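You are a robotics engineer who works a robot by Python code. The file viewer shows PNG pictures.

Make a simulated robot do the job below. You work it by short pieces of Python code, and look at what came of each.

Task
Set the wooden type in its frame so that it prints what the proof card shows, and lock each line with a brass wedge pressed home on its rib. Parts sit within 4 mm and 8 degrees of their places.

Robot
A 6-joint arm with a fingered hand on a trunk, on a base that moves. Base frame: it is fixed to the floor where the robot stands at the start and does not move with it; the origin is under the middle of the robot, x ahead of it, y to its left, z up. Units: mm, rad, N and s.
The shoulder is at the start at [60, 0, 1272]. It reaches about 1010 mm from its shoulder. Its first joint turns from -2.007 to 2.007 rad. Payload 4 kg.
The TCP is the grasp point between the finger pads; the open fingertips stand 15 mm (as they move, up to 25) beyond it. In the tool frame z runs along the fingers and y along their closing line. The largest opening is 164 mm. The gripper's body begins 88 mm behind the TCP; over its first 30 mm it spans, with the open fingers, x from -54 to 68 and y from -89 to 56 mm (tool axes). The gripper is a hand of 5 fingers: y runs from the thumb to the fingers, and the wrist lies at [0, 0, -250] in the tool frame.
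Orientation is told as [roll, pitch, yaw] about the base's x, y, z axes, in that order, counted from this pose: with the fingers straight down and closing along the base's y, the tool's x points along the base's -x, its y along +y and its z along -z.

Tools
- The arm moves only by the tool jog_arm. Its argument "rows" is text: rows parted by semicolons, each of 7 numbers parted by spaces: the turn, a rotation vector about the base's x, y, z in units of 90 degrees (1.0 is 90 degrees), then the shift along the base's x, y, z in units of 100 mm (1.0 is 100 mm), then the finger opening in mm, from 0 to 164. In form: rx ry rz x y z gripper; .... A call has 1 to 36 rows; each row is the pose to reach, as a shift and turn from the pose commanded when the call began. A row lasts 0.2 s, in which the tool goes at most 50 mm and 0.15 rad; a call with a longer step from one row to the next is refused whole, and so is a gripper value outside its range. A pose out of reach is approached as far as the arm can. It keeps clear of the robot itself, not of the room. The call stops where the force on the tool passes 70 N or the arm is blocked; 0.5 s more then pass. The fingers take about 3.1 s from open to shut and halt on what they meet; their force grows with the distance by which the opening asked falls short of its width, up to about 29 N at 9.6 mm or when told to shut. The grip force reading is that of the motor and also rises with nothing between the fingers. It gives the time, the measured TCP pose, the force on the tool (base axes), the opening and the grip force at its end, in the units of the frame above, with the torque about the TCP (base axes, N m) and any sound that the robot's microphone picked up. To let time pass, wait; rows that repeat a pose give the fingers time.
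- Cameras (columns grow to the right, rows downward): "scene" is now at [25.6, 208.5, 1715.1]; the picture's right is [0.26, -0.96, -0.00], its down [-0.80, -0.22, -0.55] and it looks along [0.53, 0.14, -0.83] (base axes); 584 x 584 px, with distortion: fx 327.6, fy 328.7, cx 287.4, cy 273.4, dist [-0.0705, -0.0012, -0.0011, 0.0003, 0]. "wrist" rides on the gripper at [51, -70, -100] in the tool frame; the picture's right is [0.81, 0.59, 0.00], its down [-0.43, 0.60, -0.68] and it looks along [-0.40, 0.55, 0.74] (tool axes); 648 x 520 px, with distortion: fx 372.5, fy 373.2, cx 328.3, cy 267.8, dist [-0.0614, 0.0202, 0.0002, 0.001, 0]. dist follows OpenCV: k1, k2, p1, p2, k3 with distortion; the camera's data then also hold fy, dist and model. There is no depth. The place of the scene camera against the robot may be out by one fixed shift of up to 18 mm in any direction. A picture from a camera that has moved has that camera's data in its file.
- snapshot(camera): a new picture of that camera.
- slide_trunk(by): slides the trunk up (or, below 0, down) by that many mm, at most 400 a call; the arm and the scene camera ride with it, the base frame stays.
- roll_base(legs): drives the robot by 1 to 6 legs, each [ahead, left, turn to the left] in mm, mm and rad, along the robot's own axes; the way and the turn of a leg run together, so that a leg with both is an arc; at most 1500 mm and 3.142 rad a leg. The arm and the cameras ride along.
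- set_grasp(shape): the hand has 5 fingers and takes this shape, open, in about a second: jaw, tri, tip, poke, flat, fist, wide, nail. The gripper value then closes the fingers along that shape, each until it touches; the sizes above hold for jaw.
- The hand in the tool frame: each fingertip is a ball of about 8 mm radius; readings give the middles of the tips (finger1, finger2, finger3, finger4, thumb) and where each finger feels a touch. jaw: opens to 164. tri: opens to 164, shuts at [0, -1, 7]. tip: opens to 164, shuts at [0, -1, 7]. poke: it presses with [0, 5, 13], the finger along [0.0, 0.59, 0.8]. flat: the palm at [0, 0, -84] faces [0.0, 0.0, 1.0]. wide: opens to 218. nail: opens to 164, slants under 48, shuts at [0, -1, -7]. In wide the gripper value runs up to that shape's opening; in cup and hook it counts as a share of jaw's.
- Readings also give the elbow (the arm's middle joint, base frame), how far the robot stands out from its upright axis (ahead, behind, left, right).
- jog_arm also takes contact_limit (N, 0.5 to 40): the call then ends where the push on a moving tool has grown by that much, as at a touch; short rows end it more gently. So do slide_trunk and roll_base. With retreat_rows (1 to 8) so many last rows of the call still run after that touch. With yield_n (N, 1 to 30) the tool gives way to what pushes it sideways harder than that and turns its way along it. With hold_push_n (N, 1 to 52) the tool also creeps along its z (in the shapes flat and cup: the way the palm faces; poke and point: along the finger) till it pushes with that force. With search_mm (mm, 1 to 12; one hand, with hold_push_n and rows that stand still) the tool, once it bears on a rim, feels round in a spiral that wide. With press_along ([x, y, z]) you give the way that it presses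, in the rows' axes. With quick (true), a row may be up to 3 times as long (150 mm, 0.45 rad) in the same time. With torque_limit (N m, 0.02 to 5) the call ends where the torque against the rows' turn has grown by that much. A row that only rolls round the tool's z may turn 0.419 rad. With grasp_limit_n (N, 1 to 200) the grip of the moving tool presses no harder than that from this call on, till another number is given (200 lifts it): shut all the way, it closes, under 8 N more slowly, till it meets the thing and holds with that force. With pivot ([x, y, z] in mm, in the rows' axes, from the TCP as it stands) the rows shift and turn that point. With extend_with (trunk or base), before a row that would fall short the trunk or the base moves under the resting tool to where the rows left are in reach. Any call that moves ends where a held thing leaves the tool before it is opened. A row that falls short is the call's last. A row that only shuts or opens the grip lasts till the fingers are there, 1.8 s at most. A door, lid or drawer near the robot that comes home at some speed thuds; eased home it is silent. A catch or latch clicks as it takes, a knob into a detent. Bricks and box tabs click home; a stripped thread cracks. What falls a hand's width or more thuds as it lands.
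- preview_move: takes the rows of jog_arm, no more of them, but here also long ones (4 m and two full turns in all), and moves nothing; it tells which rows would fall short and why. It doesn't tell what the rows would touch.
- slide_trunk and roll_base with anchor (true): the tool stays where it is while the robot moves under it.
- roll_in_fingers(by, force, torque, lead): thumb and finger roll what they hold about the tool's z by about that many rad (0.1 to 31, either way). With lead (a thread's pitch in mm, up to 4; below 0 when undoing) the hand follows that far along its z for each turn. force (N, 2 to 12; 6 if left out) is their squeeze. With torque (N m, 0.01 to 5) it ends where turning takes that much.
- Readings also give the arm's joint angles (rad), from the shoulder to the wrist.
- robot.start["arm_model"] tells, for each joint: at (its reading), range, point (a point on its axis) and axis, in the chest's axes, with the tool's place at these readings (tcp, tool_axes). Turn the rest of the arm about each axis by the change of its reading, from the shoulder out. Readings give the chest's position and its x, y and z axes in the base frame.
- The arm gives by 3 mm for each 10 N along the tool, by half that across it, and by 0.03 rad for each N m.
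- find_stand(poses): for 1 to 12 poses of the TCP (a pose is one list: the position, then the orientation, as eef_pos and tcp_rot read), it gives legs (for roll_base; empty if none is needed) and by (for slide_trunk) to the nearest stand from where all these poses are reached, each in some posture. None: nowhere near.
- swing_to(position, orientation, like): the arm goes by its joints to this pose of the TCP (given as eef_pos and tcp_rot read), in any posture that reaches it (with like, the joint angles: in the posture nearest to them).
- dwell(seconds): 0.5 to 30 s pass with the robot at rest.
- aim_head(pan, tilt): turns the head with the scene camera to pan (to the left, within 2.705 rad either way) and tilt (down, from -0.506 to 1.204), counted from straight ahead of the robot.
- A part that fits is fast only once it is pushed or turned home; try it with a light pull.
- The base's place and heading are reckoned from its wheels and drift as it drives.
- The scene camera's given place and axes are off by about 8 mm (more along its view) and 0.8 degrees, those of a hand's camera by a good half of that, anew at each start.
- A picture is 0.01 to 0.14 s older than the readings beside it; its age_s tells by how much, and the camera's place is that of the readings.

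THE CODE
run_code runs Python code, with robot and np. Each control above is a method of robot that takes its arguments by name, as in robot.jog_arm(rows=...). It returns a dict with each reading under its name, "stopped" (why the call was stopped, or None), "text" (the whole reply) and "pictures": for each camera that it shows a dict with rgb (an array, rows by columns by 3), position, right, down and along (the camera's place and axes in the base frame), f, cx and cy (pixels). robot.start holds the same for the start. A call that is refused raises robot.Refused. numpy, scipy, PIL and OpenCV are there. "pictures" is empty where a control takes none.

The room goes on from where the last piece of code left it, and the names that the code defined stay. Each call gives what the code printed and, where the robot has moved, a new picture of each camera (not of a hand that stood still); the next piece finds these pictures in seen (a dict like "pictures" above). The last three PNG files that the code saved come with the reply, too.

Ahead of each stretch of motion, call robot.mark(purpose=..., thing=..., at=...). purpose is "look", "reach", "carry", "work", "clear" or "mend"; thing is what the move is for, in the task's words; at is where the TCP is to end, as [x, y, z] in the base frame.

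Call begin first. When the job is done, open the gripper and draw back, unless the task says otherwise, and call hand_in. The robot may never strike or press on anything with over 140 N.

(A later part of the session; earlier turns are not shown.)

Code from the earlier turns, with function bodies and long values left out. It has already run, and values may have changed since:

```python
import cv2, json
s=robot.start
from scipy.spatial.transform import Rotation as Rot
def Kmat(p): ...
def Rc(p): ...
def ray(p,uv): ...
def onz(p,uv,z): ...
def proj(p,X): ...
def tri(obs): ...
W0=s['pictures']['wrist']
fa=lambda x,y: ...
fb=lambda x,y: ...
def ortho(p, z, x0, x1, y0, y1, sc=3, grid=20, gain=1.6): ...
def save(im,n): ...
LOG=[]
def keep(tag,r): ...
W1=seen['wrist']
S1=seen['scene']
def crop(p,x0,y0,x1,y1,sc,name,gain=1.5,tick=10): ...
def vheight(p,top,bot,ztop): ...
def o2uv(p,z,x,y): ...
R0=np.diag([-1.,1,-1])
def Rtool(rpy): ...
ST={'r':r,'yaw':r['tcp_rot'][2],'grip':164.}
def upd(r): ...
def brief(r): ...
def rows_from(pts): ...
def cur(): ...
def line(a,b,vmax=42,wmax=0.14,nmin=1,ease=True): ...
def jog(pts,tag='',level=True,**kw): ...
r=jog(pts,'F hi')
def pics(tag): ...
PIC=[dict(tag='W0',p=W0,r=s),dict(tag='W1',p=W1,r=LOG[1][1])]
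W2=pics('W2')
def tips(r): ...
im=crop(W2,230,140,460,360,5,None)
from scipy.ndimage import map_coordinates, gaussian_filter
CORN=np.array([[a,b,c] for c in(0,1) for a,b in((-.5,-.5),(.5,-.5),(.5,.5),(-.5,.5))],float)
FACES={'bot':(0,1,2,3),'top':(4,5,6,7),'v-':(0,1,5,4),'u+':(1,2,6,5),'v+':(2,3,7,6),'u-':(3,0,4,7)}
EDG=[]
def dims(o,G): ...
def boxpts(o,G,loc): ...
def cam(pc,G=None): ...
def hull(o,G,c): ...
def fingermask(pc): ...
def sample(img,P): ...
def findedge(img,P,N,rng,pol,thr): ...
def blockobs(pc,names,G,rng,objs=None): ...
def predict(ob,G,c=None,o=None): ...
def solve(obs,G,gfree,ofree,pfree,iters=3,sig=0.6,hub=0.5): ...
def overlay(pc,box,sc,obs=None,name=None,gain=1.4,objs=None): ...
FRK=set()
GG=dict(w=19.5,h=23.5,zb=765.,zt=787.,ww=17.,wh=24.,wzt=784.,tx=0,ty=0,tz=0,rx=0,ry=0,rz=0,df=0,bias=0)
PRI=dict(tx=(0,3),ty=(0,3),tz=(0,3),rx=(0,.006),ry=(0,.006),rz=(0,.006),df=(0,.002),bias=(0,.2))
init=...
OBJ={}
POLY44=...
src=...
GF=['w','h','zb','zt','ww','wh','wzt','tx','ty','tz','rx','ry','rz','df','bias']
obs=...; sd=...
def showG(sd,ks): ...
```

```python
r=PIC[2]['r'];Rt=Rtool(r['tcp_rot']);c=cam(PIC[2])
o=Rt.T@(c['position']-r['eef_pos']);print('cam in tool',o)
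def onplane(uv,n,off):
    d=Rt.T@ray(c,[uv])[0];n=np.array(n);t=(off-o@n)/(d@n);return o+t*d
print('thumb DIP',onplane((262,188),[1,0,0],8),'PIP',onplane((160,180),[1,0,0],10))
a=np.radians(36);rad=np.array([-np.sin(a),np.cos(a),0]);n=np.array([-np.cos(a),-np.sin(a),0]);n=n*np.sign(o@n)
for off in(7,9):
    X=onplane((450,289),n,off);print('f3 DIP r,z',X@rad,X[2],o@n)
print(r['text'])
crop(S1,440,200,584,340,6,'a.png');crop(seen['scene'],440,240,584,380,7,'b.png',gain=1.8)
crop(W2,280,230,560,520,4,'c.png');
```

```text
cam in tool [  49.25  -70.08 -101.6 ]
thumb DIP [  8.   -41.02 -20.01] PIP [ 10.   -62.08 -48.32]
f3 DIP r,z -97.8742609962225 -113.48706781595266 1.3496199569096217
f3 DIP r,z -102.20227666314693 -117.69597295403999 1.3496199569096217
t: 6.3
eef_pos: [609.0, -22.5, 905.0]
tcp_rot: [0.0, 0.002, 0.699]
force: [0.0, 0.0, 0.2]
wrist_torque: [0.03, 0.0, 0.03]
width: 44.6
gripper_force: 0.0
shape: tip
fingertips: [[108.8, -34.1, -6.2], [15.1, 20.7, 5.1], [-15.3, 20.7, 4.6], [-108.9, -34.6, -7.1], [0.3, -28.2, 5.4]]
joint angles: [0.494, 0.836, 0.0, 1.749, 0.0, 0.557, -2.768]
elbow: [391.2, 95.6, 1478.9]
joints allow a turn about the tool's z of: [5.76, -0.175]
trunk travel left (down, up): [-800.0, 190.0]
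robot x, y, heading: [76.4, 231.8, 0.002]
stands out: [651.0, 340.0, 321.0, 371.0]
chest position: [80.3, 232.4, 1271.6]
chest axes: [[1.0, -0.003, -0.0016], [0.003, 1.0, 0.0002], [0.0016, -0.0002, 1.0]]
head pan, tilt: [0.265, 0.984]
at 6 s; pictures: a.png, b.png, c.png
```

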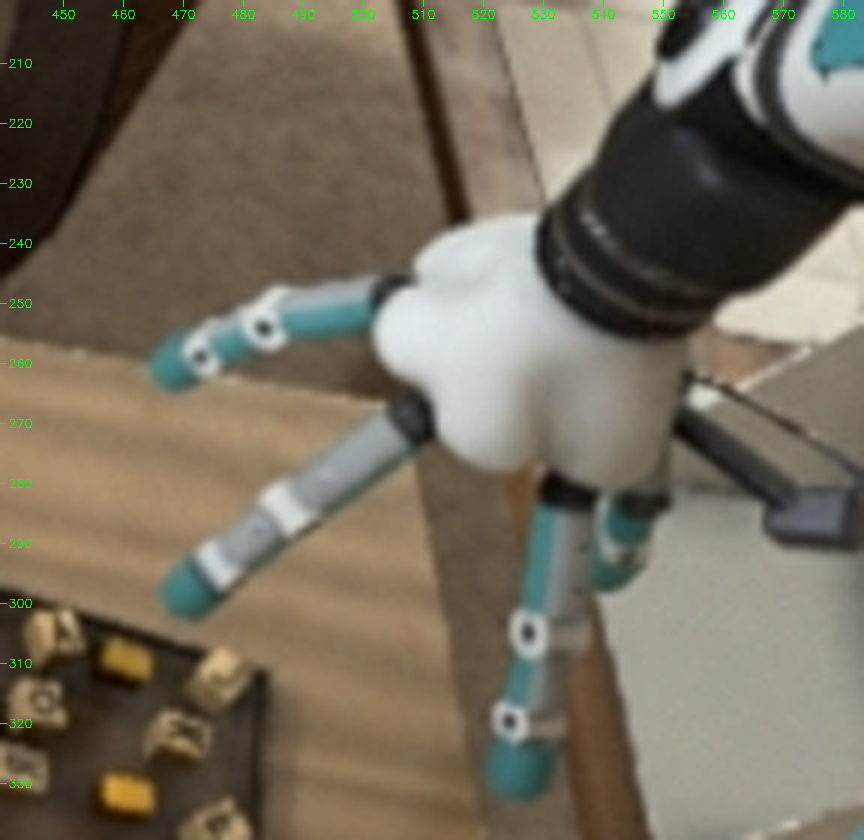

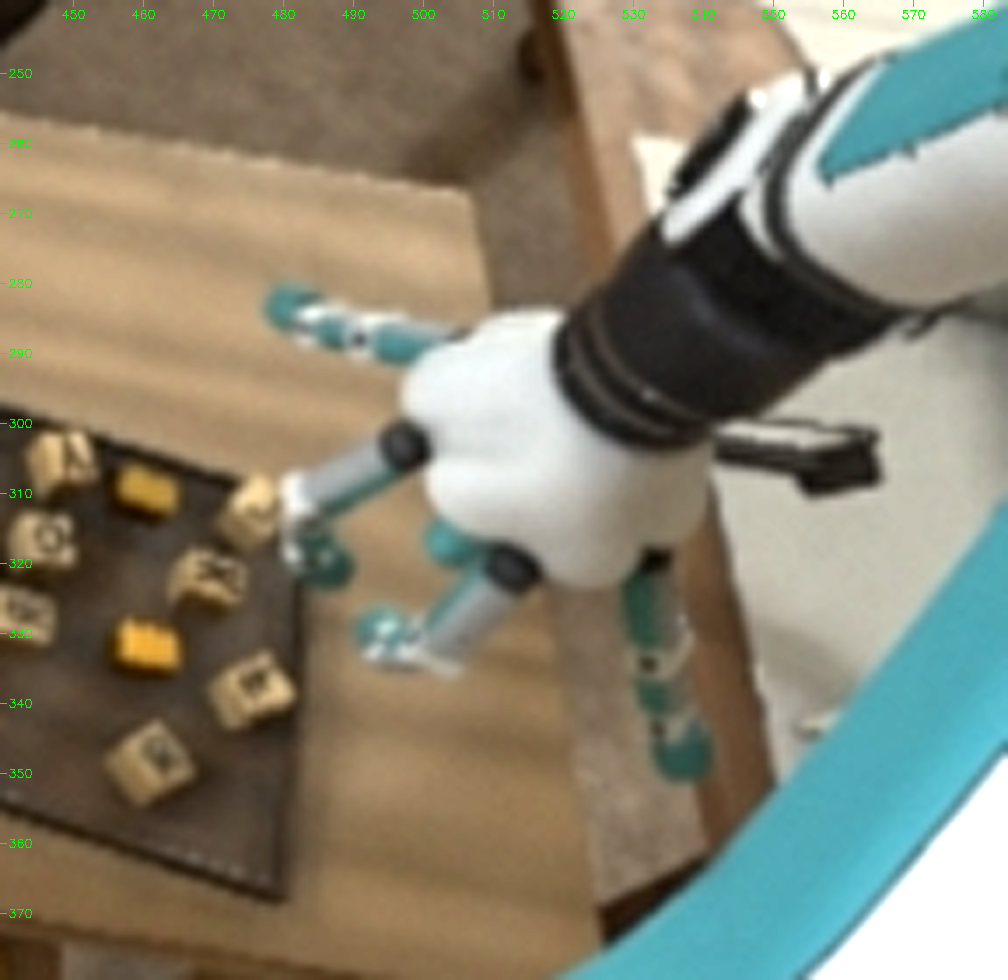

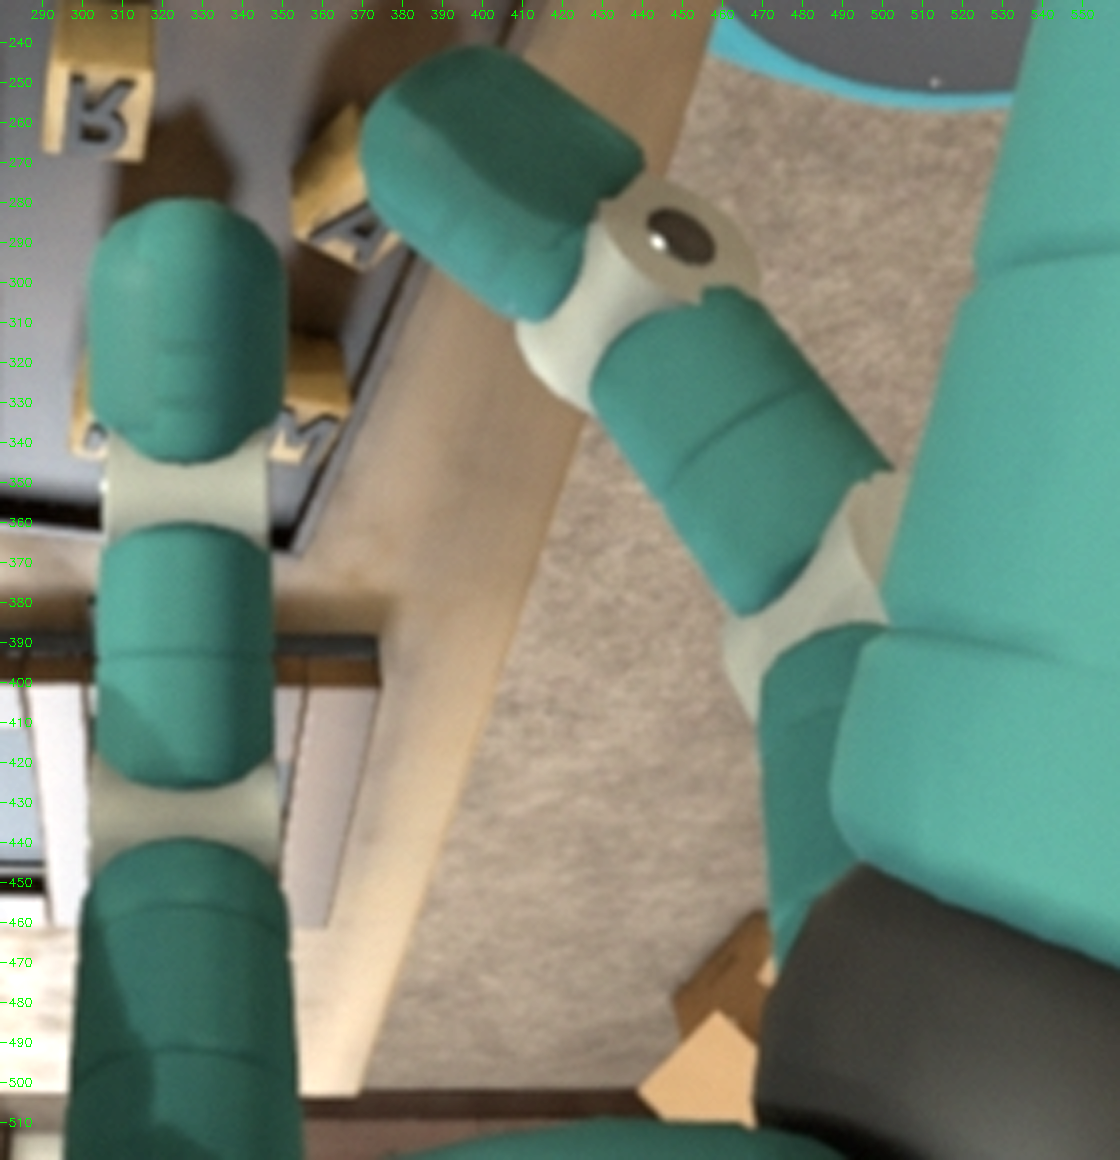

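```python
rad=np.array([np.sin(a),np.cos(a),0]);n=np.array([-np.cos(a),np.sin(a),0]);n=n*np.sign(o@n)
for off in(7,9):
    X=onplane((450,289),n,off);print('f2 DIP r,z',X@rad,X[2])
def boxdist(P,o):
    w,h,zb,zt=dims(o,GG);zt=zt+(2 if o['kind']=='L' else 0);c_,s_=np.cos(o['th']),np.sin(o['th'])
    d=P[:,:2]-[o['x'],o['y']];v=d@[c_,s_];u=d@[-s_,c_]
    q=np.c_[np.abs(u)-w/2,np.abs(v)-h/2,P[:,2]-zt]
    return np.linalg.norm(np.clip(q,0,None),axis=1)+np.minimum(q.max(1),0)
def clearance(n,others,flip=0,rt=28.2,rf=25.7,depth=5,off=1.5,dth=0):
    o=OBJ[n];th=o['th']+flip*np.pi+dth;ctr=np.array([o['x'],o['y']])+off*np.array([np.cos(th),np.sin(th)]);P=[]
    for an,r_ in((np.pi,rt),(a,rf),(-a,rf)):
        for t in np.linspace(0,1,6):
            P.append(list(ctr+(r_+14*t)*np.array([np.cos(th+an),np.sin(th+an)]))+[GG['zt']-depth-25*-t])
    P=np.array(P)
    d={m:boxdist(P,OBJ[m]).min()-8.5 for m in others if m!=n}
    if not d: return 99,None
    m=min(d,key=d.get);return round(float(d[m]),1),m
for n in OBJ: print(n,clearance(n,OBJ,0),clearance(n,OBJ,1))
```

```text
f2 DIP r,z 40.81456339101923 -12.515274807235457
f2 DIP r,z 38.96241858793215 -14.921632973825808
I1 (8.5, 'L2') (7.2, 'L2')
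B1 (4.0, 'A1') (4.8, 'W1')
Y1 (-5.6, 'W2') (2.5, 'O2')
L1 (-1.5, 'K') (3.2, 'K')
L2 (-2.4, 'O1') (-5.3, 'O1')
O1 (-1.0, 'L2') (-2.6, 'I2')
A1 (-2.3, 'W1') (-3.4, 'R1')
O2 (-5.6, 'R1') (-5.0, 'R1')
K (-0.7, 'W2') (3.6, 'F')
R1 (-0.8, 'A1') (5.9, 'O2')
I2 (-7.9, 'M') (-4.1, 'M')
Y2 (2.3, 'M') (-5.1, 'I2')
B2 (9.1, 'I2') (2.6, 'M')
M (0.6, 'B2') (0.9, 'I2')
A2 (5.9, 'Y2') (1.7, 'Y2')
W1 (-2.3, 'B1') (-4.0, 'A1')
W2 (-1.7, 'Y1') (-10.5, 'Y1')
W3 (-1.9, 'F') (3.2, 'R1')
F (-2.0, 'W3') (9.8, 'W3')
R2 (4.3, 'W3') (11.9, 'W3')
at 6 s; pictures: none, as the robot has not moved
```

```python
def grasp_pose(n,off=3.,lat=0.,dth=0.):
    o=OBJ[n];th=o['th']+dth;v=np.array([np.cos(o['th']),np.sin(o['th'])]);u=np.array([-v[1],v[0]])
    p=np.array([o['x'],o['y']])+off*v+lat*u
    yaw=th-np.pi/2;q1=-np.arctan2(p[1]-232,p[0]-138)
    q7=(-np.pi/2-yaw-q1+np.pi)%(2*np.pi)-np.pi
    return p,-np.pi/2-q7-q1,q7
p,yaw,q7=grasp_pose('F');print(p,yaw,q7)
r=jog(line(cur(),[p[0],p[1],822,yaw,40],nmin=4),'F hover');print(r['fingertips'])
```

```text
[610.49 -19.56] 0.5320752653207822 -2.5921168016141856
t 7.6 pos [612.1, -18.1, 822.0] rot [0.001, -0.005, 0.534] F [-0.8, -0.7, 0.4] w 40.0 gf 0.0 stop None
    joints allow a turn about the tool's z of: [5.585, -0.349]
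[[111.3, -36.0, -9.3], [17.0, 23.3, 7.7], [-17.0, 22.8, 8.1], [-111.5, -35.2, -9.4], [0.0, -28.2, 6.5]]
at 8 s; pictures: scene, wrist
```

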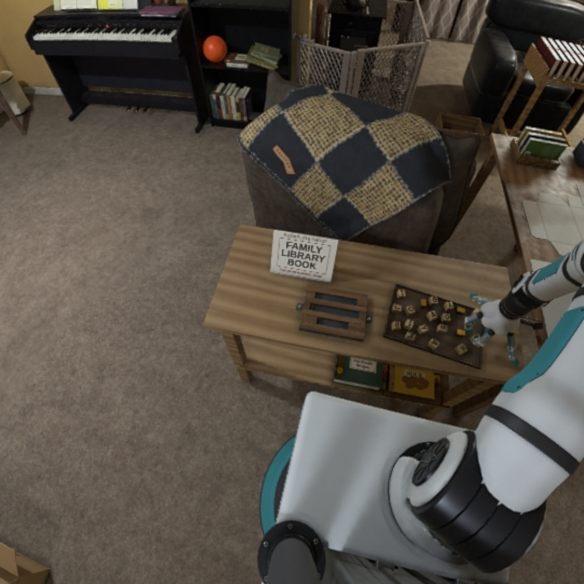

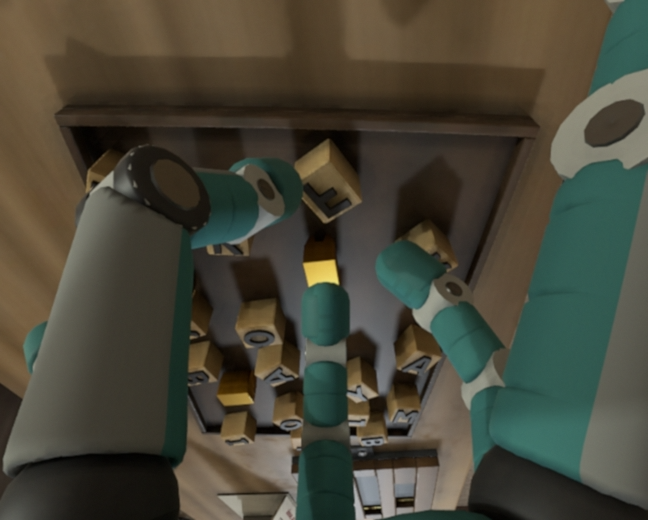

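```python
src=src.replace("rgb[...,0]*.7+rgb[...,1]*.3,.5)","rgb[...,0]*1.1-rgb[...,2]*.7,.6)").replace("findedge(img,P,N,rng,-1,6)","findedge(img,P,N,rng,-1,4)")
exec(src)
def pics(tag,there=None):
    pc=dict(tag=tag,p=seen['wrist'],r=ST['r'],there=list(there if there is not None else TRAY),polys=POLY44);PIC.append(pc);return pc
TRAY=list(OBJ)
pc=pics('F hover')
for rng in(5,3,2.5,2,2):
    obs=sum([blockobs(q,q['there'],GG,rng) for q in PIC],[])
    m,n,sd=solve(obs,GG,GF,list(OBJ),PIC,hub=rng/4);print(m,n)
showG(sd,GF)
for q in PIC: print(q['e'][:3],q['e'][3:]*1000)
def camtool(pc):
    r=pc['r'];return Rtool(r['tcp_rot']).T@(cam(dict(pc,e=np.zeros(6)))['position']-r['eef_pos'])
print(camtool(pc),OBJ['F'],np.degrees(OBJ['F']['th']))
overlay(pc,(170,110,480,450),4,obs,name='a.png');
```

```text
0.24081033457382367 1457
0.19993124823951386 1406
0.1935902864405432 1408
0.18861367011773494 1386
0.18636600955607155 1385
{'w': ((19.24), (0.12)), 'h': ((23.41), (0.12)), 'zb': ((768.1), (2.71)), 'zt': ((788.32), (2.7)), 'ww': ((15.57), (0.16)), 'wh': ((23.7), (0.18)), 'wzt': ((788.47), (2.7)), 'tx': ((-1.27), (0.96)), 'ty': ((0.29), (1.89)), 'tz': ((-0.0379), (2.0326)), 'rx': ((-0.0015), (0.0013)), 'ry': ((-0.0036), (0.003)), 'rz': ((-0.0013), (0.003)), 'df': ((-0.0011), (0.0017)), 'bias': ((0.39), (0.06))}
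[-2.43 -4.91  0.13] [-2.73 -0.   -0.06]
[0.08 0.   0.02] [0.96 0.37 0.77]
[ 0.25  0.1  -0.12] [-0.2  -0.56 -0.52]
[-0.32 -0.08  0.09] [ 0.16  0.33 -0.12]
[  49.9   -69.58 -100.55] {'kind': 'L', 'x': np.float64(612.7038805135622), 'y': np.float64(-22.217932590991783), 'th': np.float64(2.1107387242712345)} 120.93642055556931
at 8 s; pictures: a.png
```

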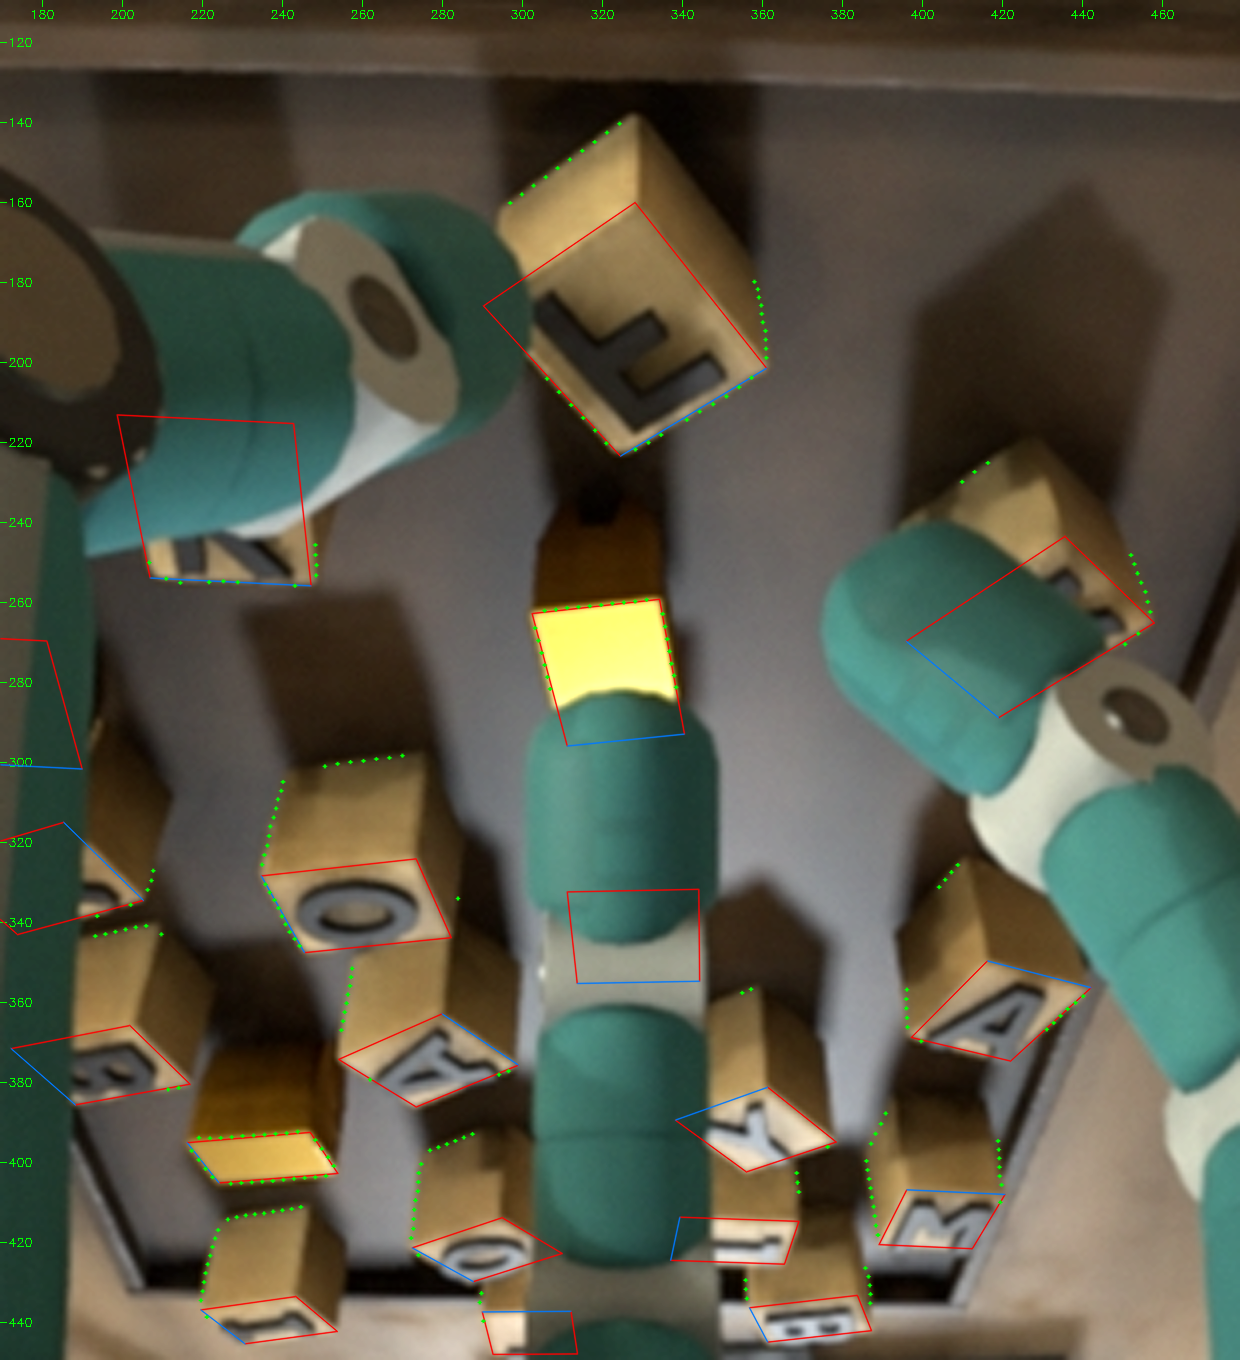

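```python
def fingers_at(p,yaw,z,tipsT):
    R=Rtool([0,0,yaw]);T=np.array(tipsT,float);out=[]
    for i,tp in enumerate(T):
        rd=np.r_[tp[:2]/np.linalg.norm(tp[:2]),0]
        dip=tp+(rd*14+[0,0,-22] if i in(1,2,4) else -rd*18+[0,0,-18])
        out.append(np.r_[p,z]+(tp+np.linspace(0,1,6)[:,None]*(dip-tp))@R.T)
    return out
def nomtips(w):
    r_=w/2+8;return [[111,-35.5,-9],[r_*.588,r_*.809,7.5],[-r_*.588,r_*.809,7.5],[-111,-35.5,-9],[0,-r_,7]]
def clear2(n,others,p,yaw,z,tipsT):
    F=fingers_at(p,yaw,z,tipsT);P=np.vstack(F)
    own=boxdist(np.array([F[i][0] for i in(1,2,4)]),OBJ[n])-8
    d={m:boxdist(P,OBJ[m]).min()-8.3 for m in others if m!=n};m=min(d,key=d.get) if d else None
    return own,(d[m] if m else 99),m
for w in(32,34,36):
  for off,lat in((0,0),(1,0),(0,1),(1,1)):
    p,yaw,q7=grasp_pose('F',off,lat);print(w,off,lat,clear2('F',TRAY,p,yaw,791.5,nomtips(w)))
p,yaw,q7=grasp_pose('F',.7,.5)
r=jog([[p[0],p[1],812,yaw,34],[p[0],p[1],807,yaw,34],[p[0],p[1],807,yaw,34]],'F low');print(r['fingertips'],p,yaw)
```

```text
32 0 0 (array([0.92, 0.92, 4.3 ]), np.float64(-0.13327177317659), 'W3')
32 1 0 (array([1.8, 1.8, 3.3]), np.float64(-0.8682716012728227), 'W3')
32 0 1 (array([1.47, 0.46, 4.3 ]), np.float64(0.26564298631413585), 'W3')
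32 1 1 (array([2.3 , 1.38, 3.3 ]), np.float64(-0.48461359018796646), 'W3')
34 0 0 (array([1.92, 1.92, 5.3 ]), np.float64(-0.9535523105002293), 'W3')
34 1 0 (array([2.79, 2.79, 4.3 ]), np.float64(-1.6474323309526628), 'W3')
34 0 1 (array([2.47, 1.45, 5.3 ]), np.float64(-0.5720138710425529), 'W3')
34 1 1 (array([3.3 , 2.36, 4.3 ]), np.float64(-1.2869392951376417), 'W3')
36 0 0 (array([2.92, 2.92, 6.3 ]), np.float64(-1.7269651092766916), 'W3')
36 1 0 (array([3.78, 3.78, 5.3 ]), np.float64(-2.3634710068587204), 'W3')
36 0 1 (array([3.47, 2.43, 6.3 ]), np.float64(-1.369419234575501), 'W3')
36 1 1 (array([4.29, 3.33, 5.3 ]), np.float64(-2.035382975644759), 'W3')
t 8.7 pos [610.0, -20.2, 807.9] rot [-0.004, 0.005, 0.537] F [-0.7, -0.2, 0.7] w 35.1 gf 0.1 stop None
    joints allow a turn about the tool's z of: [5.585, -0.349]
[[108.4, -35.1, -7.0], [13.5, 18.9, 4.9], [-14.3, 20.9, 5.4], [-108.9, -34.7, -7.0], [-0.4, -24.0, 6.1]] [611.92 -21.87] 0.539942397476338
at 9 s; pictures: scene, wrist
```

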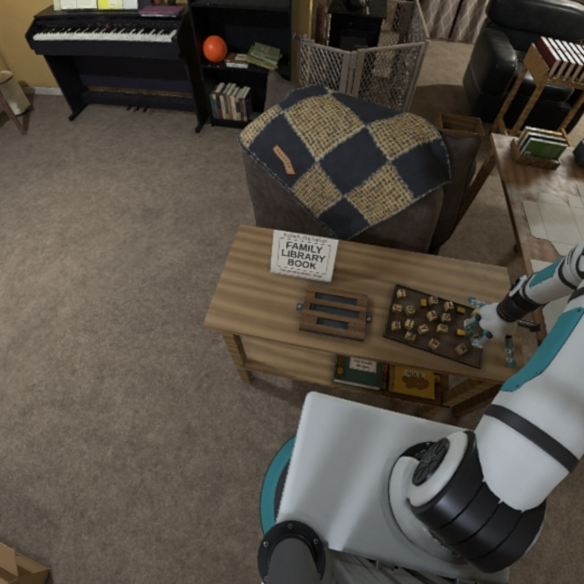

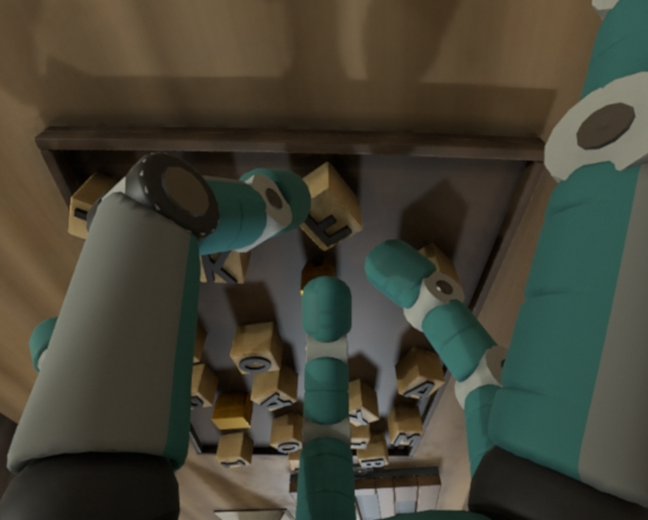

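```python
print({k:v for k,v in seen['wrist'].items() if k!='rgb'})
q=robot.snapshot(camera='wrist');print(q['text']);print(q.keys());print({k:v for k,v in q['pictures']['wrist'].items() if k!='rgb'})
for t,x in LOG[2:]: print(t,x['joint angles'],x['chest position'],x['chest axes'],x['trunk travel left (down, up)'])
r=ST['r'];print(np.array(r['eef_pos'])+Rtool(r['tcp_rot'])@[51,-70,-100])
for x in PIC: print(Rtool(x['r']['tcp_rot']).T@(x['p']['position']-x['r']['eef_pos']))
```

```text
{'position': array([ 603.3, -106.2,  907.6]), 'right': array([-1.  ,  0.09,  0.  ]), 'down': array([0.07, 0.74, 0.67]), 'along': array([ 0.06,  0.67, -0.74]), 'f': 372.5, 'cx': 328.3, 'cy': 267.8, 'fy': 373.2, 'dist': array([-0.06,  0.02,  0.  ,  0.  ,  0.  ]), 'model': 'radial', 'age_s': 0.025}
taken
dict_keys(['stopped', 'text', 'taken', 'pictures'])
{'position': array([ 603.3, -106.2,  907.6]), 'right': array([-1.  ,  0.09,  0.  ]), 'down': array([0.07, 0.74, 0.67]), 'along': array([ 0.06,  0.67, -0.74]), 'f': 372.5, 'cx': 328.3, 'cy': 267.8, 'fy': 373.2, 'dist': array([-0.06,  0.02,  0.  ,  0.  ,  0.  ]), 'model': 'radial', 'age_s': 0.025}
F hi [0.494, 0.836, 0.0, 1.749, 0.0, 0.557, -2.768] [80.3, 232.4, 1271.6] [[1.0, -0.003, -0.0016], [0.003, 1.0, 0.0002], [0.0016, -0.0002, 1.0]] [-800.0, 190.0]
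F hover [0.489, 1.03, 0.0, 1.663, 0.012, 0.445, -2.608] [80.5, 232.3, 1271.6] [[1.0, -0.003, -0.0017], [0.003, 1.0, 0.0003], [0.0017, -0.0003, 1.0]] [-800.0, 190.0]
F low [0.489, 1.068, 0.0, 1.635, -0.009, 0.435, -2.592] [80.7, 232.4, 1271.6] [[1.0, -0.003, -0.0019], [0.003, 1.0, 0.0002], [0.0019, -0.0002, 1.0]] [-800.0, 190.0]
[ 602.21 -105.84  908.43]
[  50.7   -70.4  -101.57]
[  51.26  -70.3  -100.53]
[  50.48  -70.22 -101.6 ]
[  51.04  -68.99 -100.33]
at 9 s; pictures: none, as the robot has not moved
```

```python
pc=pics('F low')
t_=np.array([51,-70,-100.]);al=-t_/np.linalg.norm(t_)
for x in PIC:
    Rt=Rtool(x['r']['tcp_rot']);M=Rc(x['p'])@Rt;print(np.round(M.ravel(),4),x['r']['tcp_rot'])
Mm=np.mean([Rc(x['p'])@Rtool(x['r']['tcp_rot']) for x in PIC],0);U,_,Vt=np.linalg.svd(Mm);Mm=U@Vt
AM=s['arm_model']
def fk(r):
    q=np.array(r['joint angles'])-AM['at'];R=np.eye(3);t=np.zeros(3)
    for j in range(7):
        if j==2: continue
        ax=np.array(AM['axis'][j]);ax=ax/np.linalg.norm(ax);Rj=Rot.from_rotvec(ax*q[j]).as_matrix();pt=np.array(AM['point'][j])
        t=t+R@(pt-Rj@pt);R=R@Rj
    C=np.array(r['chest axes']).T
    return np.array(r['chest position'])+C@(R@AM['tcp']+t),Rot.from_matrix(C@R@np.array(AM['tool_axes']).T@R0).as_euler('xyz')
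for x in PIC:
    Rt=Rc(x['p']).T@Mm;f=fk(x['r'])
    print(x['tag'],'cam:',x['p']['position']-Rt@t_,Rot.from_matrix(Rt@R0).as_euler('xyz')*1000,'read:',x['r']['eef_pos'],x['r']['tcp_rot'],'fk',f[0],f[1]*1000)
```

```text
[ 0.81  0.59  0.   -0.43  0.6  -0.68 -0.4   0.55  0.74] [0.001, 0.002, 0.0]
[ 0.81  0.59 -0.   -0.43  0.59 -0.68 -0.4   0.55  0.73] [-0.001, 0.002, -0.002]
[ 0.81  0.59  0.   -0.43  0.6  -0.68 -0.4   0.55  0.74] [0.0, 0.002, 0.699]
[ 0.81  0.59  0.   -0.43  0.6  -0.68 -0.4   0.55  0.74] [0.001, -0.005, 0.534]
[ 0.81  0.59  0.   -0.43  0.59 -0.68 -0.4   0.55  0.73] [-0.004, 0.005, 0.537]
W0 cam: [ 525.5  -175.26 1076.25] [-0.62  2.06 -0.05] read: [525.2, -174.7, 1074.8] [0.001, 0.002, 0.0] fk [ 523.61 -175.27 1076.02] [-0.19 -0.63  0.13]
W1 cam: [ 603.23   55.79 1076.59] [ 0.37  2.68 -2.85] read: [603.5, 56.0, 1076.0] [-0.001, 0.002, -0.002] fk [ 601.15   56.97 1077.69] [-1.48  1.01 -1.28]
W2 cam: [609.32 -22.36 906.59] [  0.04   2.23 701.37] read: [609.0, -22.5, 905.0] [0.0, 0.002, 0.699] fk [608.2  -22.7  906.65] [  0.83   0.05 700.13]
F hover cam: [611.66 -17.31 822.29] [  0.06  -5.48 533.75] read: [612.1, -18.1, 822.0] [0.001, -0.005, 0.534] fk [609.71 -18.95 822.48] [  0.18  -6.28 534.3 ]
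F low cam: [611.17 -20.45 807.17] [ -2.86   4.51 535.79] read: [610.0, -20.2, 807.9] [-0.004, 0.005, 0.537] fk [610.43 -21.76 807.94] [ -4.43   1.62 537.28]
at 9 s; pictures: none, as the robot has not moved
```

```python
for q in PIC[1:]: q['sg']=[.6,.6,.6,.0015,.0015,.0015]
def BA(P=None,gf=None,of=None,rngs=(3,2.5,2)):
    P=P or PIC
    for rng in rngs:
        obs=sum([blockobs(q,q['there'],GG,rng) for q in P],[])
        m,n,sd=solve(obs,GG,GF if gf is None else gf,list(OBJ) if of is None else of,P,hub=rng/4)
    print('fit',round(m,3),n);return obs,sd
obs,sd=BA(rngs=(4,3,2.5,2));showG(sd,GF)
for q in PIC: print(q['e'][:3],q['e'][3:]*1000)
def toolpose(pc):
    p=pc['p'];Rt=Rc(p).T@Mm;pos=p['position']-Rt@t_;e=pc.get('e',np.zeros(6))
    E=Rot.from_rotvec(e[3:]).as_matrix();piv=np.array(pc['r']['eef_pos'],float)
    return piv+E@(pos-piv)+e[:3],E@Rt
for q in PIC: print(toolpose(q)[0],toolpose(q)[0]-q['r']['eef_pos'])
def inblock(n,X):
    o=OBJ[n];d=np.array(X)[...,:2]-[o['x'],o['y']];c_,s_=np.cos(o['th']),np.sin(o['th'])
    return np.stack([d@[-s_,c_],d@[c_,s_],np.array(X)[...,2]-GG['zt']],-1)
P,R=toolpose(pc);print(inblock('F',P),inblock('F',P+np.array(pc['r']['fingertips'])@R.T))
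print(clear2('F',TRAY,P[:2],.537,790,pc['r']['fingertips']))
```

```text
fit 0.172 1573
{'w': ((19.28), (0.11)), 'h': ((23.47), (0.12)), 'zb': ((767.54), (2.73)), 'zt': ((787.8), (2.72)), 'ww': ((15.61), (0.16)), 'wh': ((23.68), (0.18)), 'wzt': ((787.89), (2.72)), 'tx': ((-0.76), (1.04)), 'ty': ((0.54), (1.9)), 'tz': ((0.41), (2.06)), 'rx': ((-0.0025), (0.0013)), 'ry': ((-0.0033), (0.003)), 'rz': ((-0.0018), (0.0031)), 'df': ((-0.0013), (0.0017)), 'bias': ((0.38), (0.06))}
[-2.68 -4.97  0.13] [-2.4  -0.29 -0.19]
[0.19 0.06 0.01] [1.04 0.7  0.58]
[ 0.45  0.22 -0.26] [ 0.24 -0.21 -0.5 ]
[-0.27 -0.17  0.01] [0.18 0.15 0.01]
[-0.31 -0.01  0.19] [-0.58 -0.4  -0.  ]
[ 522.81 -180.23 1076.39] [-2.39 -5.53  1.59]
[ 603.42   55.85 1076.6 ] [-0.08 -0.15  0.6 ]
[609.77 -22.14 906.33] [0.77 0.36 1.33]
[611.39 -17.48 822.3 ] [-0.71  0.62  0.3 ]
[610.86 -20.46 807.37] [ 0.86 -0.26 -0.53]
[ 0.6   1.91 19.57] [[ 109.25  -32.28   27.18]
 [  13.96   20.9    14.66]
 [ -13.85   22.67   14.03]
 [-108.05  -33.66   26.21]
 [   0.42  -22.12   13.55]]
(array([2.14, 3.75, 2.36]), np.float64(-1.3869525362932276), 'W3')
at 9 s; pictures: none, as the robot has not moved
```

```python
def rel(steps,tag='',**kw):
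    # steps: (dx,dy,dz,dyaw,grip) from the commanded pose
    rows='; '.join('0 0 %.5f %.5f %.5f %.5f %.1f'%(q[3]/(np.pi/2),q[0]/100,q[1]/100,q[2]/100,q[4]) for q in steps)
    r=robot.jog_arm(rows=rows,**kw);ST['yaw']+=steps[-1][3];ST['grip']=steps[-1][4]
    upd(r);keep(tag,r);brief(r);print('   tips',[r['fingertips'][i] for i in(1,2,4)]);return r
r=rel([(0.2,-0.4,-9,0,34),(0.4,-0.7,-18.5,0,34)],'F down',contact_limit=5)
if not r['stopped']:
    r=rel([(0,0,0,0,0)],'F grip',grasp_limit_n=10);print(r['text'])
```

```text
t 9.9 pos [611.5, -22.9, 790.5] rot [-0.001, 0.0, 0.535] F [-0.2, -0.5, 2.8] w 33.4 gf 0.0 stop None
    touch: [-, -, [-21.3, 30.0, 4.1], -, -]
    joints allow a turn about the tool's z of: [5.585, -0.349]
   tips [[14.4, 19.4, 7.5], [-13.0, 18.9, 4.9], [0.0, -24.4, 7.2]]
t 11.2 pos [611.8, -21.7, 790.5] rot [-0.003, 0.003, 0.536] F [0.3, -0.1, -1.0] w 22.9 gf 7.1 stop None
    mean force: [0.02, -0.38, 1.21]
    touch: [-, [10.4, 10.9, 5.9], [-3.1, 8.3, 5.0], -, [1.6, -11.1, 5.1]]
    joints allow a turn about the tool's z of: [5.585, -0.349]
   tips [[10.8, 15.4, 6.3], [-9.2, 11.2, 5.5], [0.4, -17.1, 4.7]]
t: 11.2
eef_pos: [611.8, -21.7, 790.5]
tcp_rot: [-0.003, 0.003, 0.536]
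force: [0.3, -0.1, -1.0]
mean force: [0.02, -0.38, 1.21]
wrist_torque: [0.01, -0.04, 0.02]
width: 22.9
gripper_force: 7.1
shape: tip
fingertips: [[103.3, -34.1, -2.1], [10.8, 15.4, 6.3], [-9.2, 11.2, 5.5], [-102.9, -33.2, -2.0], [0.4, -17.1, 4.7]]
touch: [-, [10.4, 10.9, 5.9], [-3.1, 8.3, 5.0], -, [1.6, -11.1, 5.1]]
joint angles: [0.49, 1.114, 0.0, 1.604, -0.007, 0.422, -2.594]
elbow: [427.8, 74.7, 1392.7]
joints allow a turn about the tool's z of: [5.585, -0.349]
trunk travel left (down, up): [-800.0, 190.0]
robot x, y, heading: [76.4, 231.8, 0.002]
stands out: [652.0, 340.0, 321.0, 370.0]
chest position: [80.6, 232.3, 1271.6]
chest axes: [[1.0, -0.003, -0.0018], [0.003, 1.0, 0.0003], [0.0018, -0.0003, 1.0]]
head pan, tilt: [0.265, 0.984]
at 11 s; pictures: scene, wrist
```

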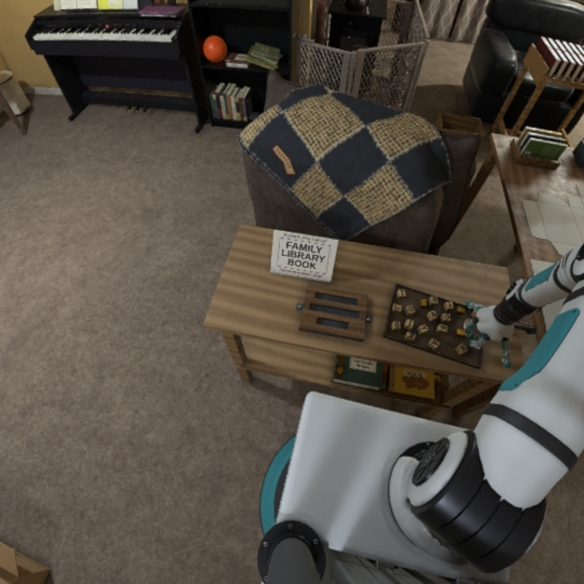

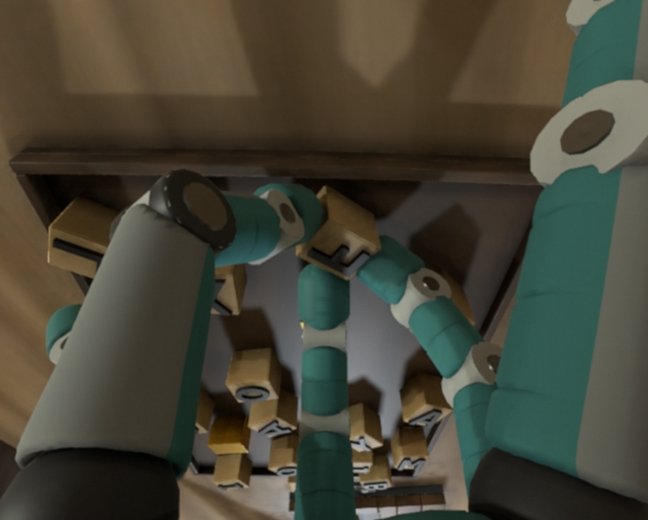

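```python
pc=pics('F grip');pc['sg']=[.6,.6,.6,.0015,.0015,.0015]
print(toolpose(pc)[0])
overlay(pc,(240,150,440,330),6,name='a.png',gain=2);overlay(pc,(0,140,500,520),2,name='b.png');
```

```text
[612.1  -22.11 788.77]
at 11 s; pictures: a.png, b.png
```

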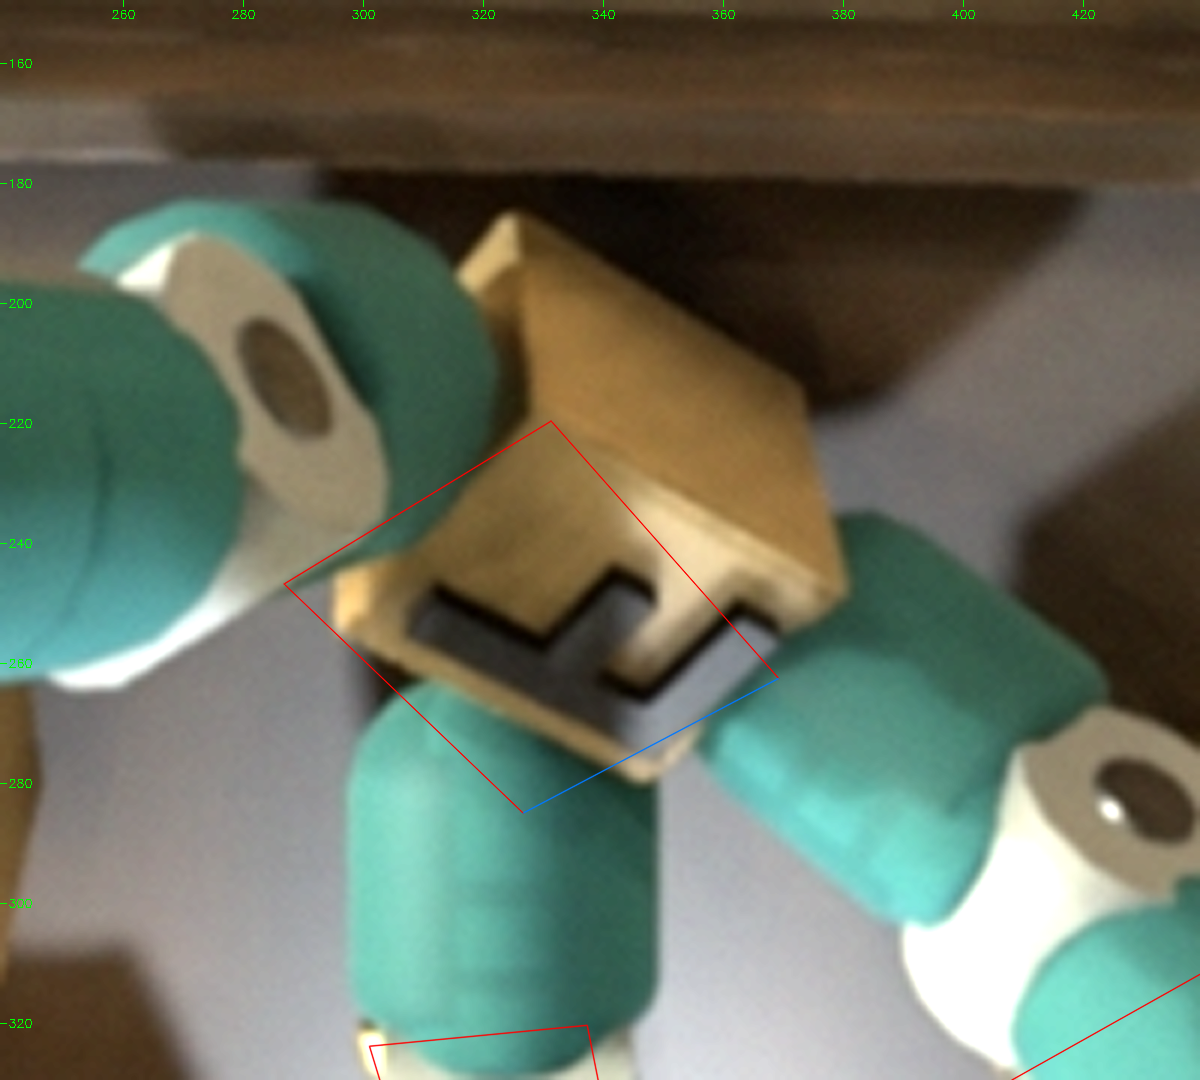

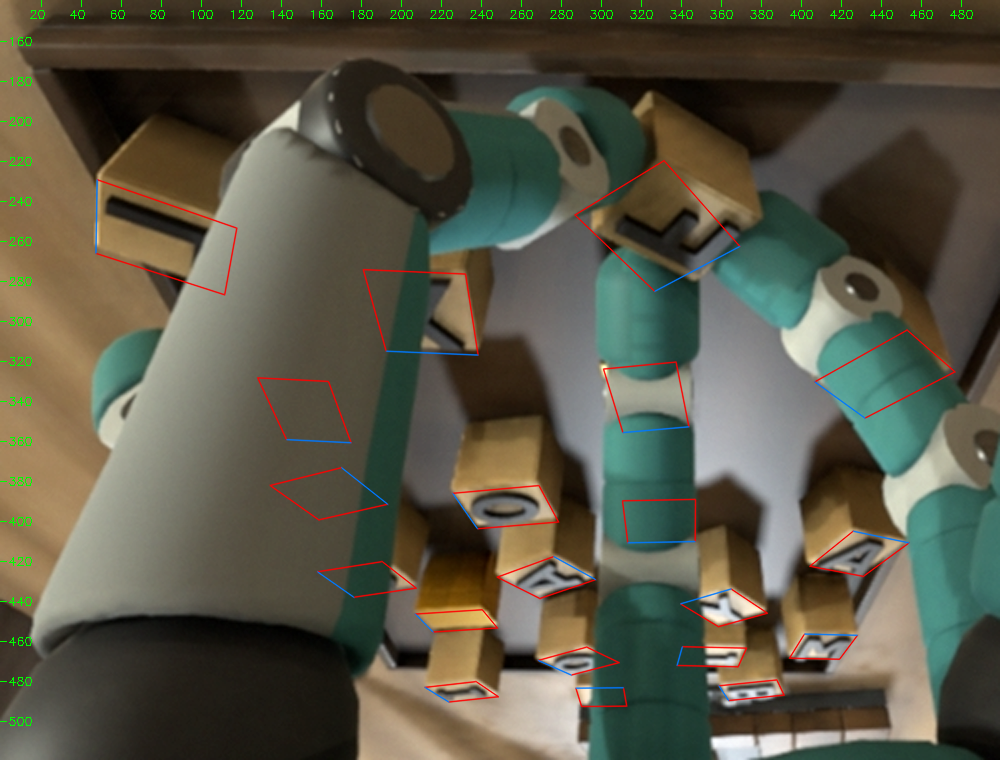

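```python
src=src.replace("return np.c_[o['x']+v*c-u*s_,o['y']+v*s_+u*c,dz+zb+loc[:,2]*(zt-zb)]",
"""X=np.c_[v*c-u*s_,v*s_+u*c,loc[:,2]*(zt-zb)]
    if 'rx' in o: X=X@Rot.from_rotvec([o['rx'],o['ry'],0]).as_matrix().T
    return X+[o['x'],o['y'],zb+dz]""")
exec(src)
from scipy.optimize import least_squares
def thumbpoly(pc):
    c=cam(pc);P,R=toolpose(pc);uv=proj(c,P+R@np.array(pc['r']['fingertips'][4]))[0]
    return uv
UV44=thumbpoly(PIC[2]);print(UV44,thumbpoly(pc))
def setpolys(pc):
    d=thumbpoly(pc)-UV44
    A=np.array([(0,450),(60,190),(120,132),(180,142),(205,162),(228,163),(245,154),(280,158),(297,170),(305,190),(300,212),(285,226),(235,246),(188,252),(188,520),(0,520)],float)
    k=np.clip((A[:,0]-60)/200,0,1)*.3+.7;k[[0,-1]]=0
    pc['polys']=[A+d*k[:,None]]+POLY44[1:];pc.pop('mask',None)
setpolys(pc)
def heldobs(pc,o,rng,inner=True):
    c=cam(pc);rgb=pc['p']['rgb'].astype(np.float32)
    ch=gaussian_filter(rgb[...,0]*1.1-rgb[...,2]*.7,.6);lum=gaussian_filter(rgb[...,0]*.6+rgb[...,1]*.4,.6)
    m=np.zeros(ch.shape,np.uint8);cv2.fillPoly(m,[np.array(pc['polys'][0],np.int32)],1)
    C=boxpts(o,GG,CORN);uv=proj(c,C);ctr=C.mean(0)
    front={k:np.dot(C[list(f)].mean(0)-ctr,c['position']-C[list(f)].mean(0))>0 for k,f in FACES.items()}
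    out=[]
    for i,j,fs in EDG:
        nf=int(front[fs[0]])+int(front[fs[1]])
        if nf==0 or (nf==2 and not inner): continue
        ln=np.linalg.norm(uv[i]-uv[j]);k=max(2,int(ln/2.2));t=np.linspace(.1,.9,k)
        d=(uv[j]-uv[i])/ln;nn=np.array([-d[1],d[0]])
        if nn@(uv[i]-uv.mean(0))<0: nn=-nn
        L=CORN[i]+t[:,None]*(CORN[j]-CORN[i]);N=np.tile(nn,(k,1));P=proj(c,boxpts(o,GG,L))
        if nf==1:
            tt,ok,g=findedge(ch,P,N,rng,-1,3.5)
            t2,ok2,g2=findedge(lum,P+tt[:,None]*N*ok[:,None],N,1.5 if rng<3 else rng,0,8)
            tt=np.where(ok2&(g2>g*ok),tt*ok+t2,tt);ok|=ok2
        else: tt,ok,g=findedge(lum,P,N,rng,0,4)
        Q=P+tt[:,None]*N;ok&=sample(m.astype(float),Q)<.01;qi=Q-2*N
        ok&=(sample(rgb[...,0],qi)>1.2*sample(rgb[...,2],qi))&(sample(rgb[...,0],qi)>sample(rgb[...,1],qi))
        if ok.any(): out.append(dict(pc=pc,obj='held',L=L[ok],N=N[ok],Q=Q[ok],w=1. if nf==1 else .4))
    return out
HK=('x','y','dz','th','rx','ry')
def fitheld(pc,o,sg=(3,3,.7,.15,.04,.04),rngs=(6,4,2.5,2,2),o0=None):
    o=dict(o);[o.setdefault(k,0.) for k in HK];x0=np.array([(o0 or o).get(k,0) for k in HK]);c=cam(pc)
    for rng in rngs:
        ob=heldobs(pc,o,rng)
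        L=np.vstack([b['L'] for b in ob]);N=np.vstack([b['N'] for b in ob]);Q=np.vstack([b['Q'] for b in ob]);w=np.concatenate([np.full(len(b['L']),b['w']) for b in ob])
        h=rng/4
        def f(x):
            e=((proj(c,boxpts(dict(o,**dict(zip(HK,x))),GG,L))-Q)*N).sum(1)+GG['bias']*(w==1)
            return np.r_[np.sign(e)*h*np.sqrt(np.log1p((e/h)**2))*w/.7,(x-x0)/sg]
        S=least_squares(f,[o[k] for k in HK],x_scale=[1,1,1,.05,.05,.05]);o.update(dict(zip(HK,S.x)))
    sd=np.sqrt(np.diag(np.linalg.inv(S.jac.T@S.jac)))
    return o,ob,sd
def objRT(o):
    R=Rot.from_rotvec([o.get('rx',0),o.get('ry',0),0]).as_matrix()@Rot.from_euler('z',o['th']).as_matrix()
    return np.array([o['x'],o['y'],GG['zb']+o.get('dz',0)]),R   # bottom middle; axes v,u,up
def fromRT(kind,P,R):
    zax=R[:,2];rv=np.cross([0,0,1.],zax);rv=rv/max(np.linalg.norm(rv),1e-9)*np.arccos(np.clip(zax[2],-1,1))
    Rz=Rot.from_rotvec(rv).as_matrix().T@R
    return dict(kind=kind,x=P[0],y=P[1],dz=P[2]-GG['zb'],th=np.arctan2(Rz[1,0],Rz[0,0]),rx=rv[0],ry=rv[1])
def intool(pc,o):
    P,R=toolpose(pc);p,r_=objRT(o);return R.T@(p-P),R.T@r_
def fromtool(pc,kind,H):
    P,R=toolpose(pc);return fromRT(kind,P+R@H[0],R@H[1])
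def showheld(pc,o,ob,name,box=(250,160,430,320),sc=6,gain=1.8):
    x0,y0,x1,y1=box;im=crop(pc['p'],x0,y0,x1,y1,sc,None,gain,20);c=cam(pc)
    f=lambda q:(int((q[0]-x0+.5)*sc*16),int((q[1]-y0+.5)*sc*16));uv=proj(c,boxpts(o,GG,CORN))
    for i,j,fs in EDG: cv2.line(im,f(uv[i]),f(uv[j]),(255,0,0) if 'top' in fs else (0,120,255),1,cv2.LINE_AA,4)
    for b in ob:
        for q in b['Q']: cv2.circle(im,f(q),24,(0,255,0),-1,cv2.LINE_AA,4)
    if name: save(im,name)
    return im
def pheld(pc,o,sd=None):
    H=intool(pc,o);print('held:',np.array([o['x'],o['y'],o['dz']]),'th %.1f tilt %.1f %.1f'%tuple(np.degrees([o['th'],o['rx'],o['ry']])),'| in tool',H[0],'turn %.1f'%np.degrees(np.arctan2(H[1][0,0],H[1][1,0])),'up',H[1][:,2]*57.3,'' if sd is None else sd*[1,1,1,57,57,57]);return H
TRAY.remove('F');pc['there']=list(TRAY)
obs,sd=BA(P=[pc],gf=[],of=[]);print(pc['e'],toolpose(pc)[0])
o=dict(OBJ['F']);o['th']+=np.radians(20);o['x']-=2;o['y']+=-0.5
o,ob,sd=fitheld(pc,o,rngs=(8,6,4,2.5,2,2));H=pheld(pc,o,sd);showheld(pc,o,ob,'a.png')
P,R=toolpose(pc);p,r_=objRT(o);print((P+np.array(pc['r']['fingertips'])@R.T-p)@r_)
```

```text
[279.17 191.18] [300.73 215.2 ]
fit 0.186 145
[-0.26  0.59  0.84 -0.   -0.   -0.  ] [611.85 -21.53 789.61]
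held: [609.72 -23.65   1.1 ] th 137.7 tilt -2.7 -2.8 | in tool [ 2.84 -0.68 20.98] turn 16.9 up [  1.2    3.65 -57.17] [0.12 0.25 0.3  0.51 0.73 0.61]
[[ -4.23 105.8   23.  ]
 [ 16.68   2.9   15.83]
 [  6.81 -15.01  15.94]
 [-63.32 -91.71  18.64]
 [-17.47   2.42  15.14]]
at 11 s; pictures: a.png
```

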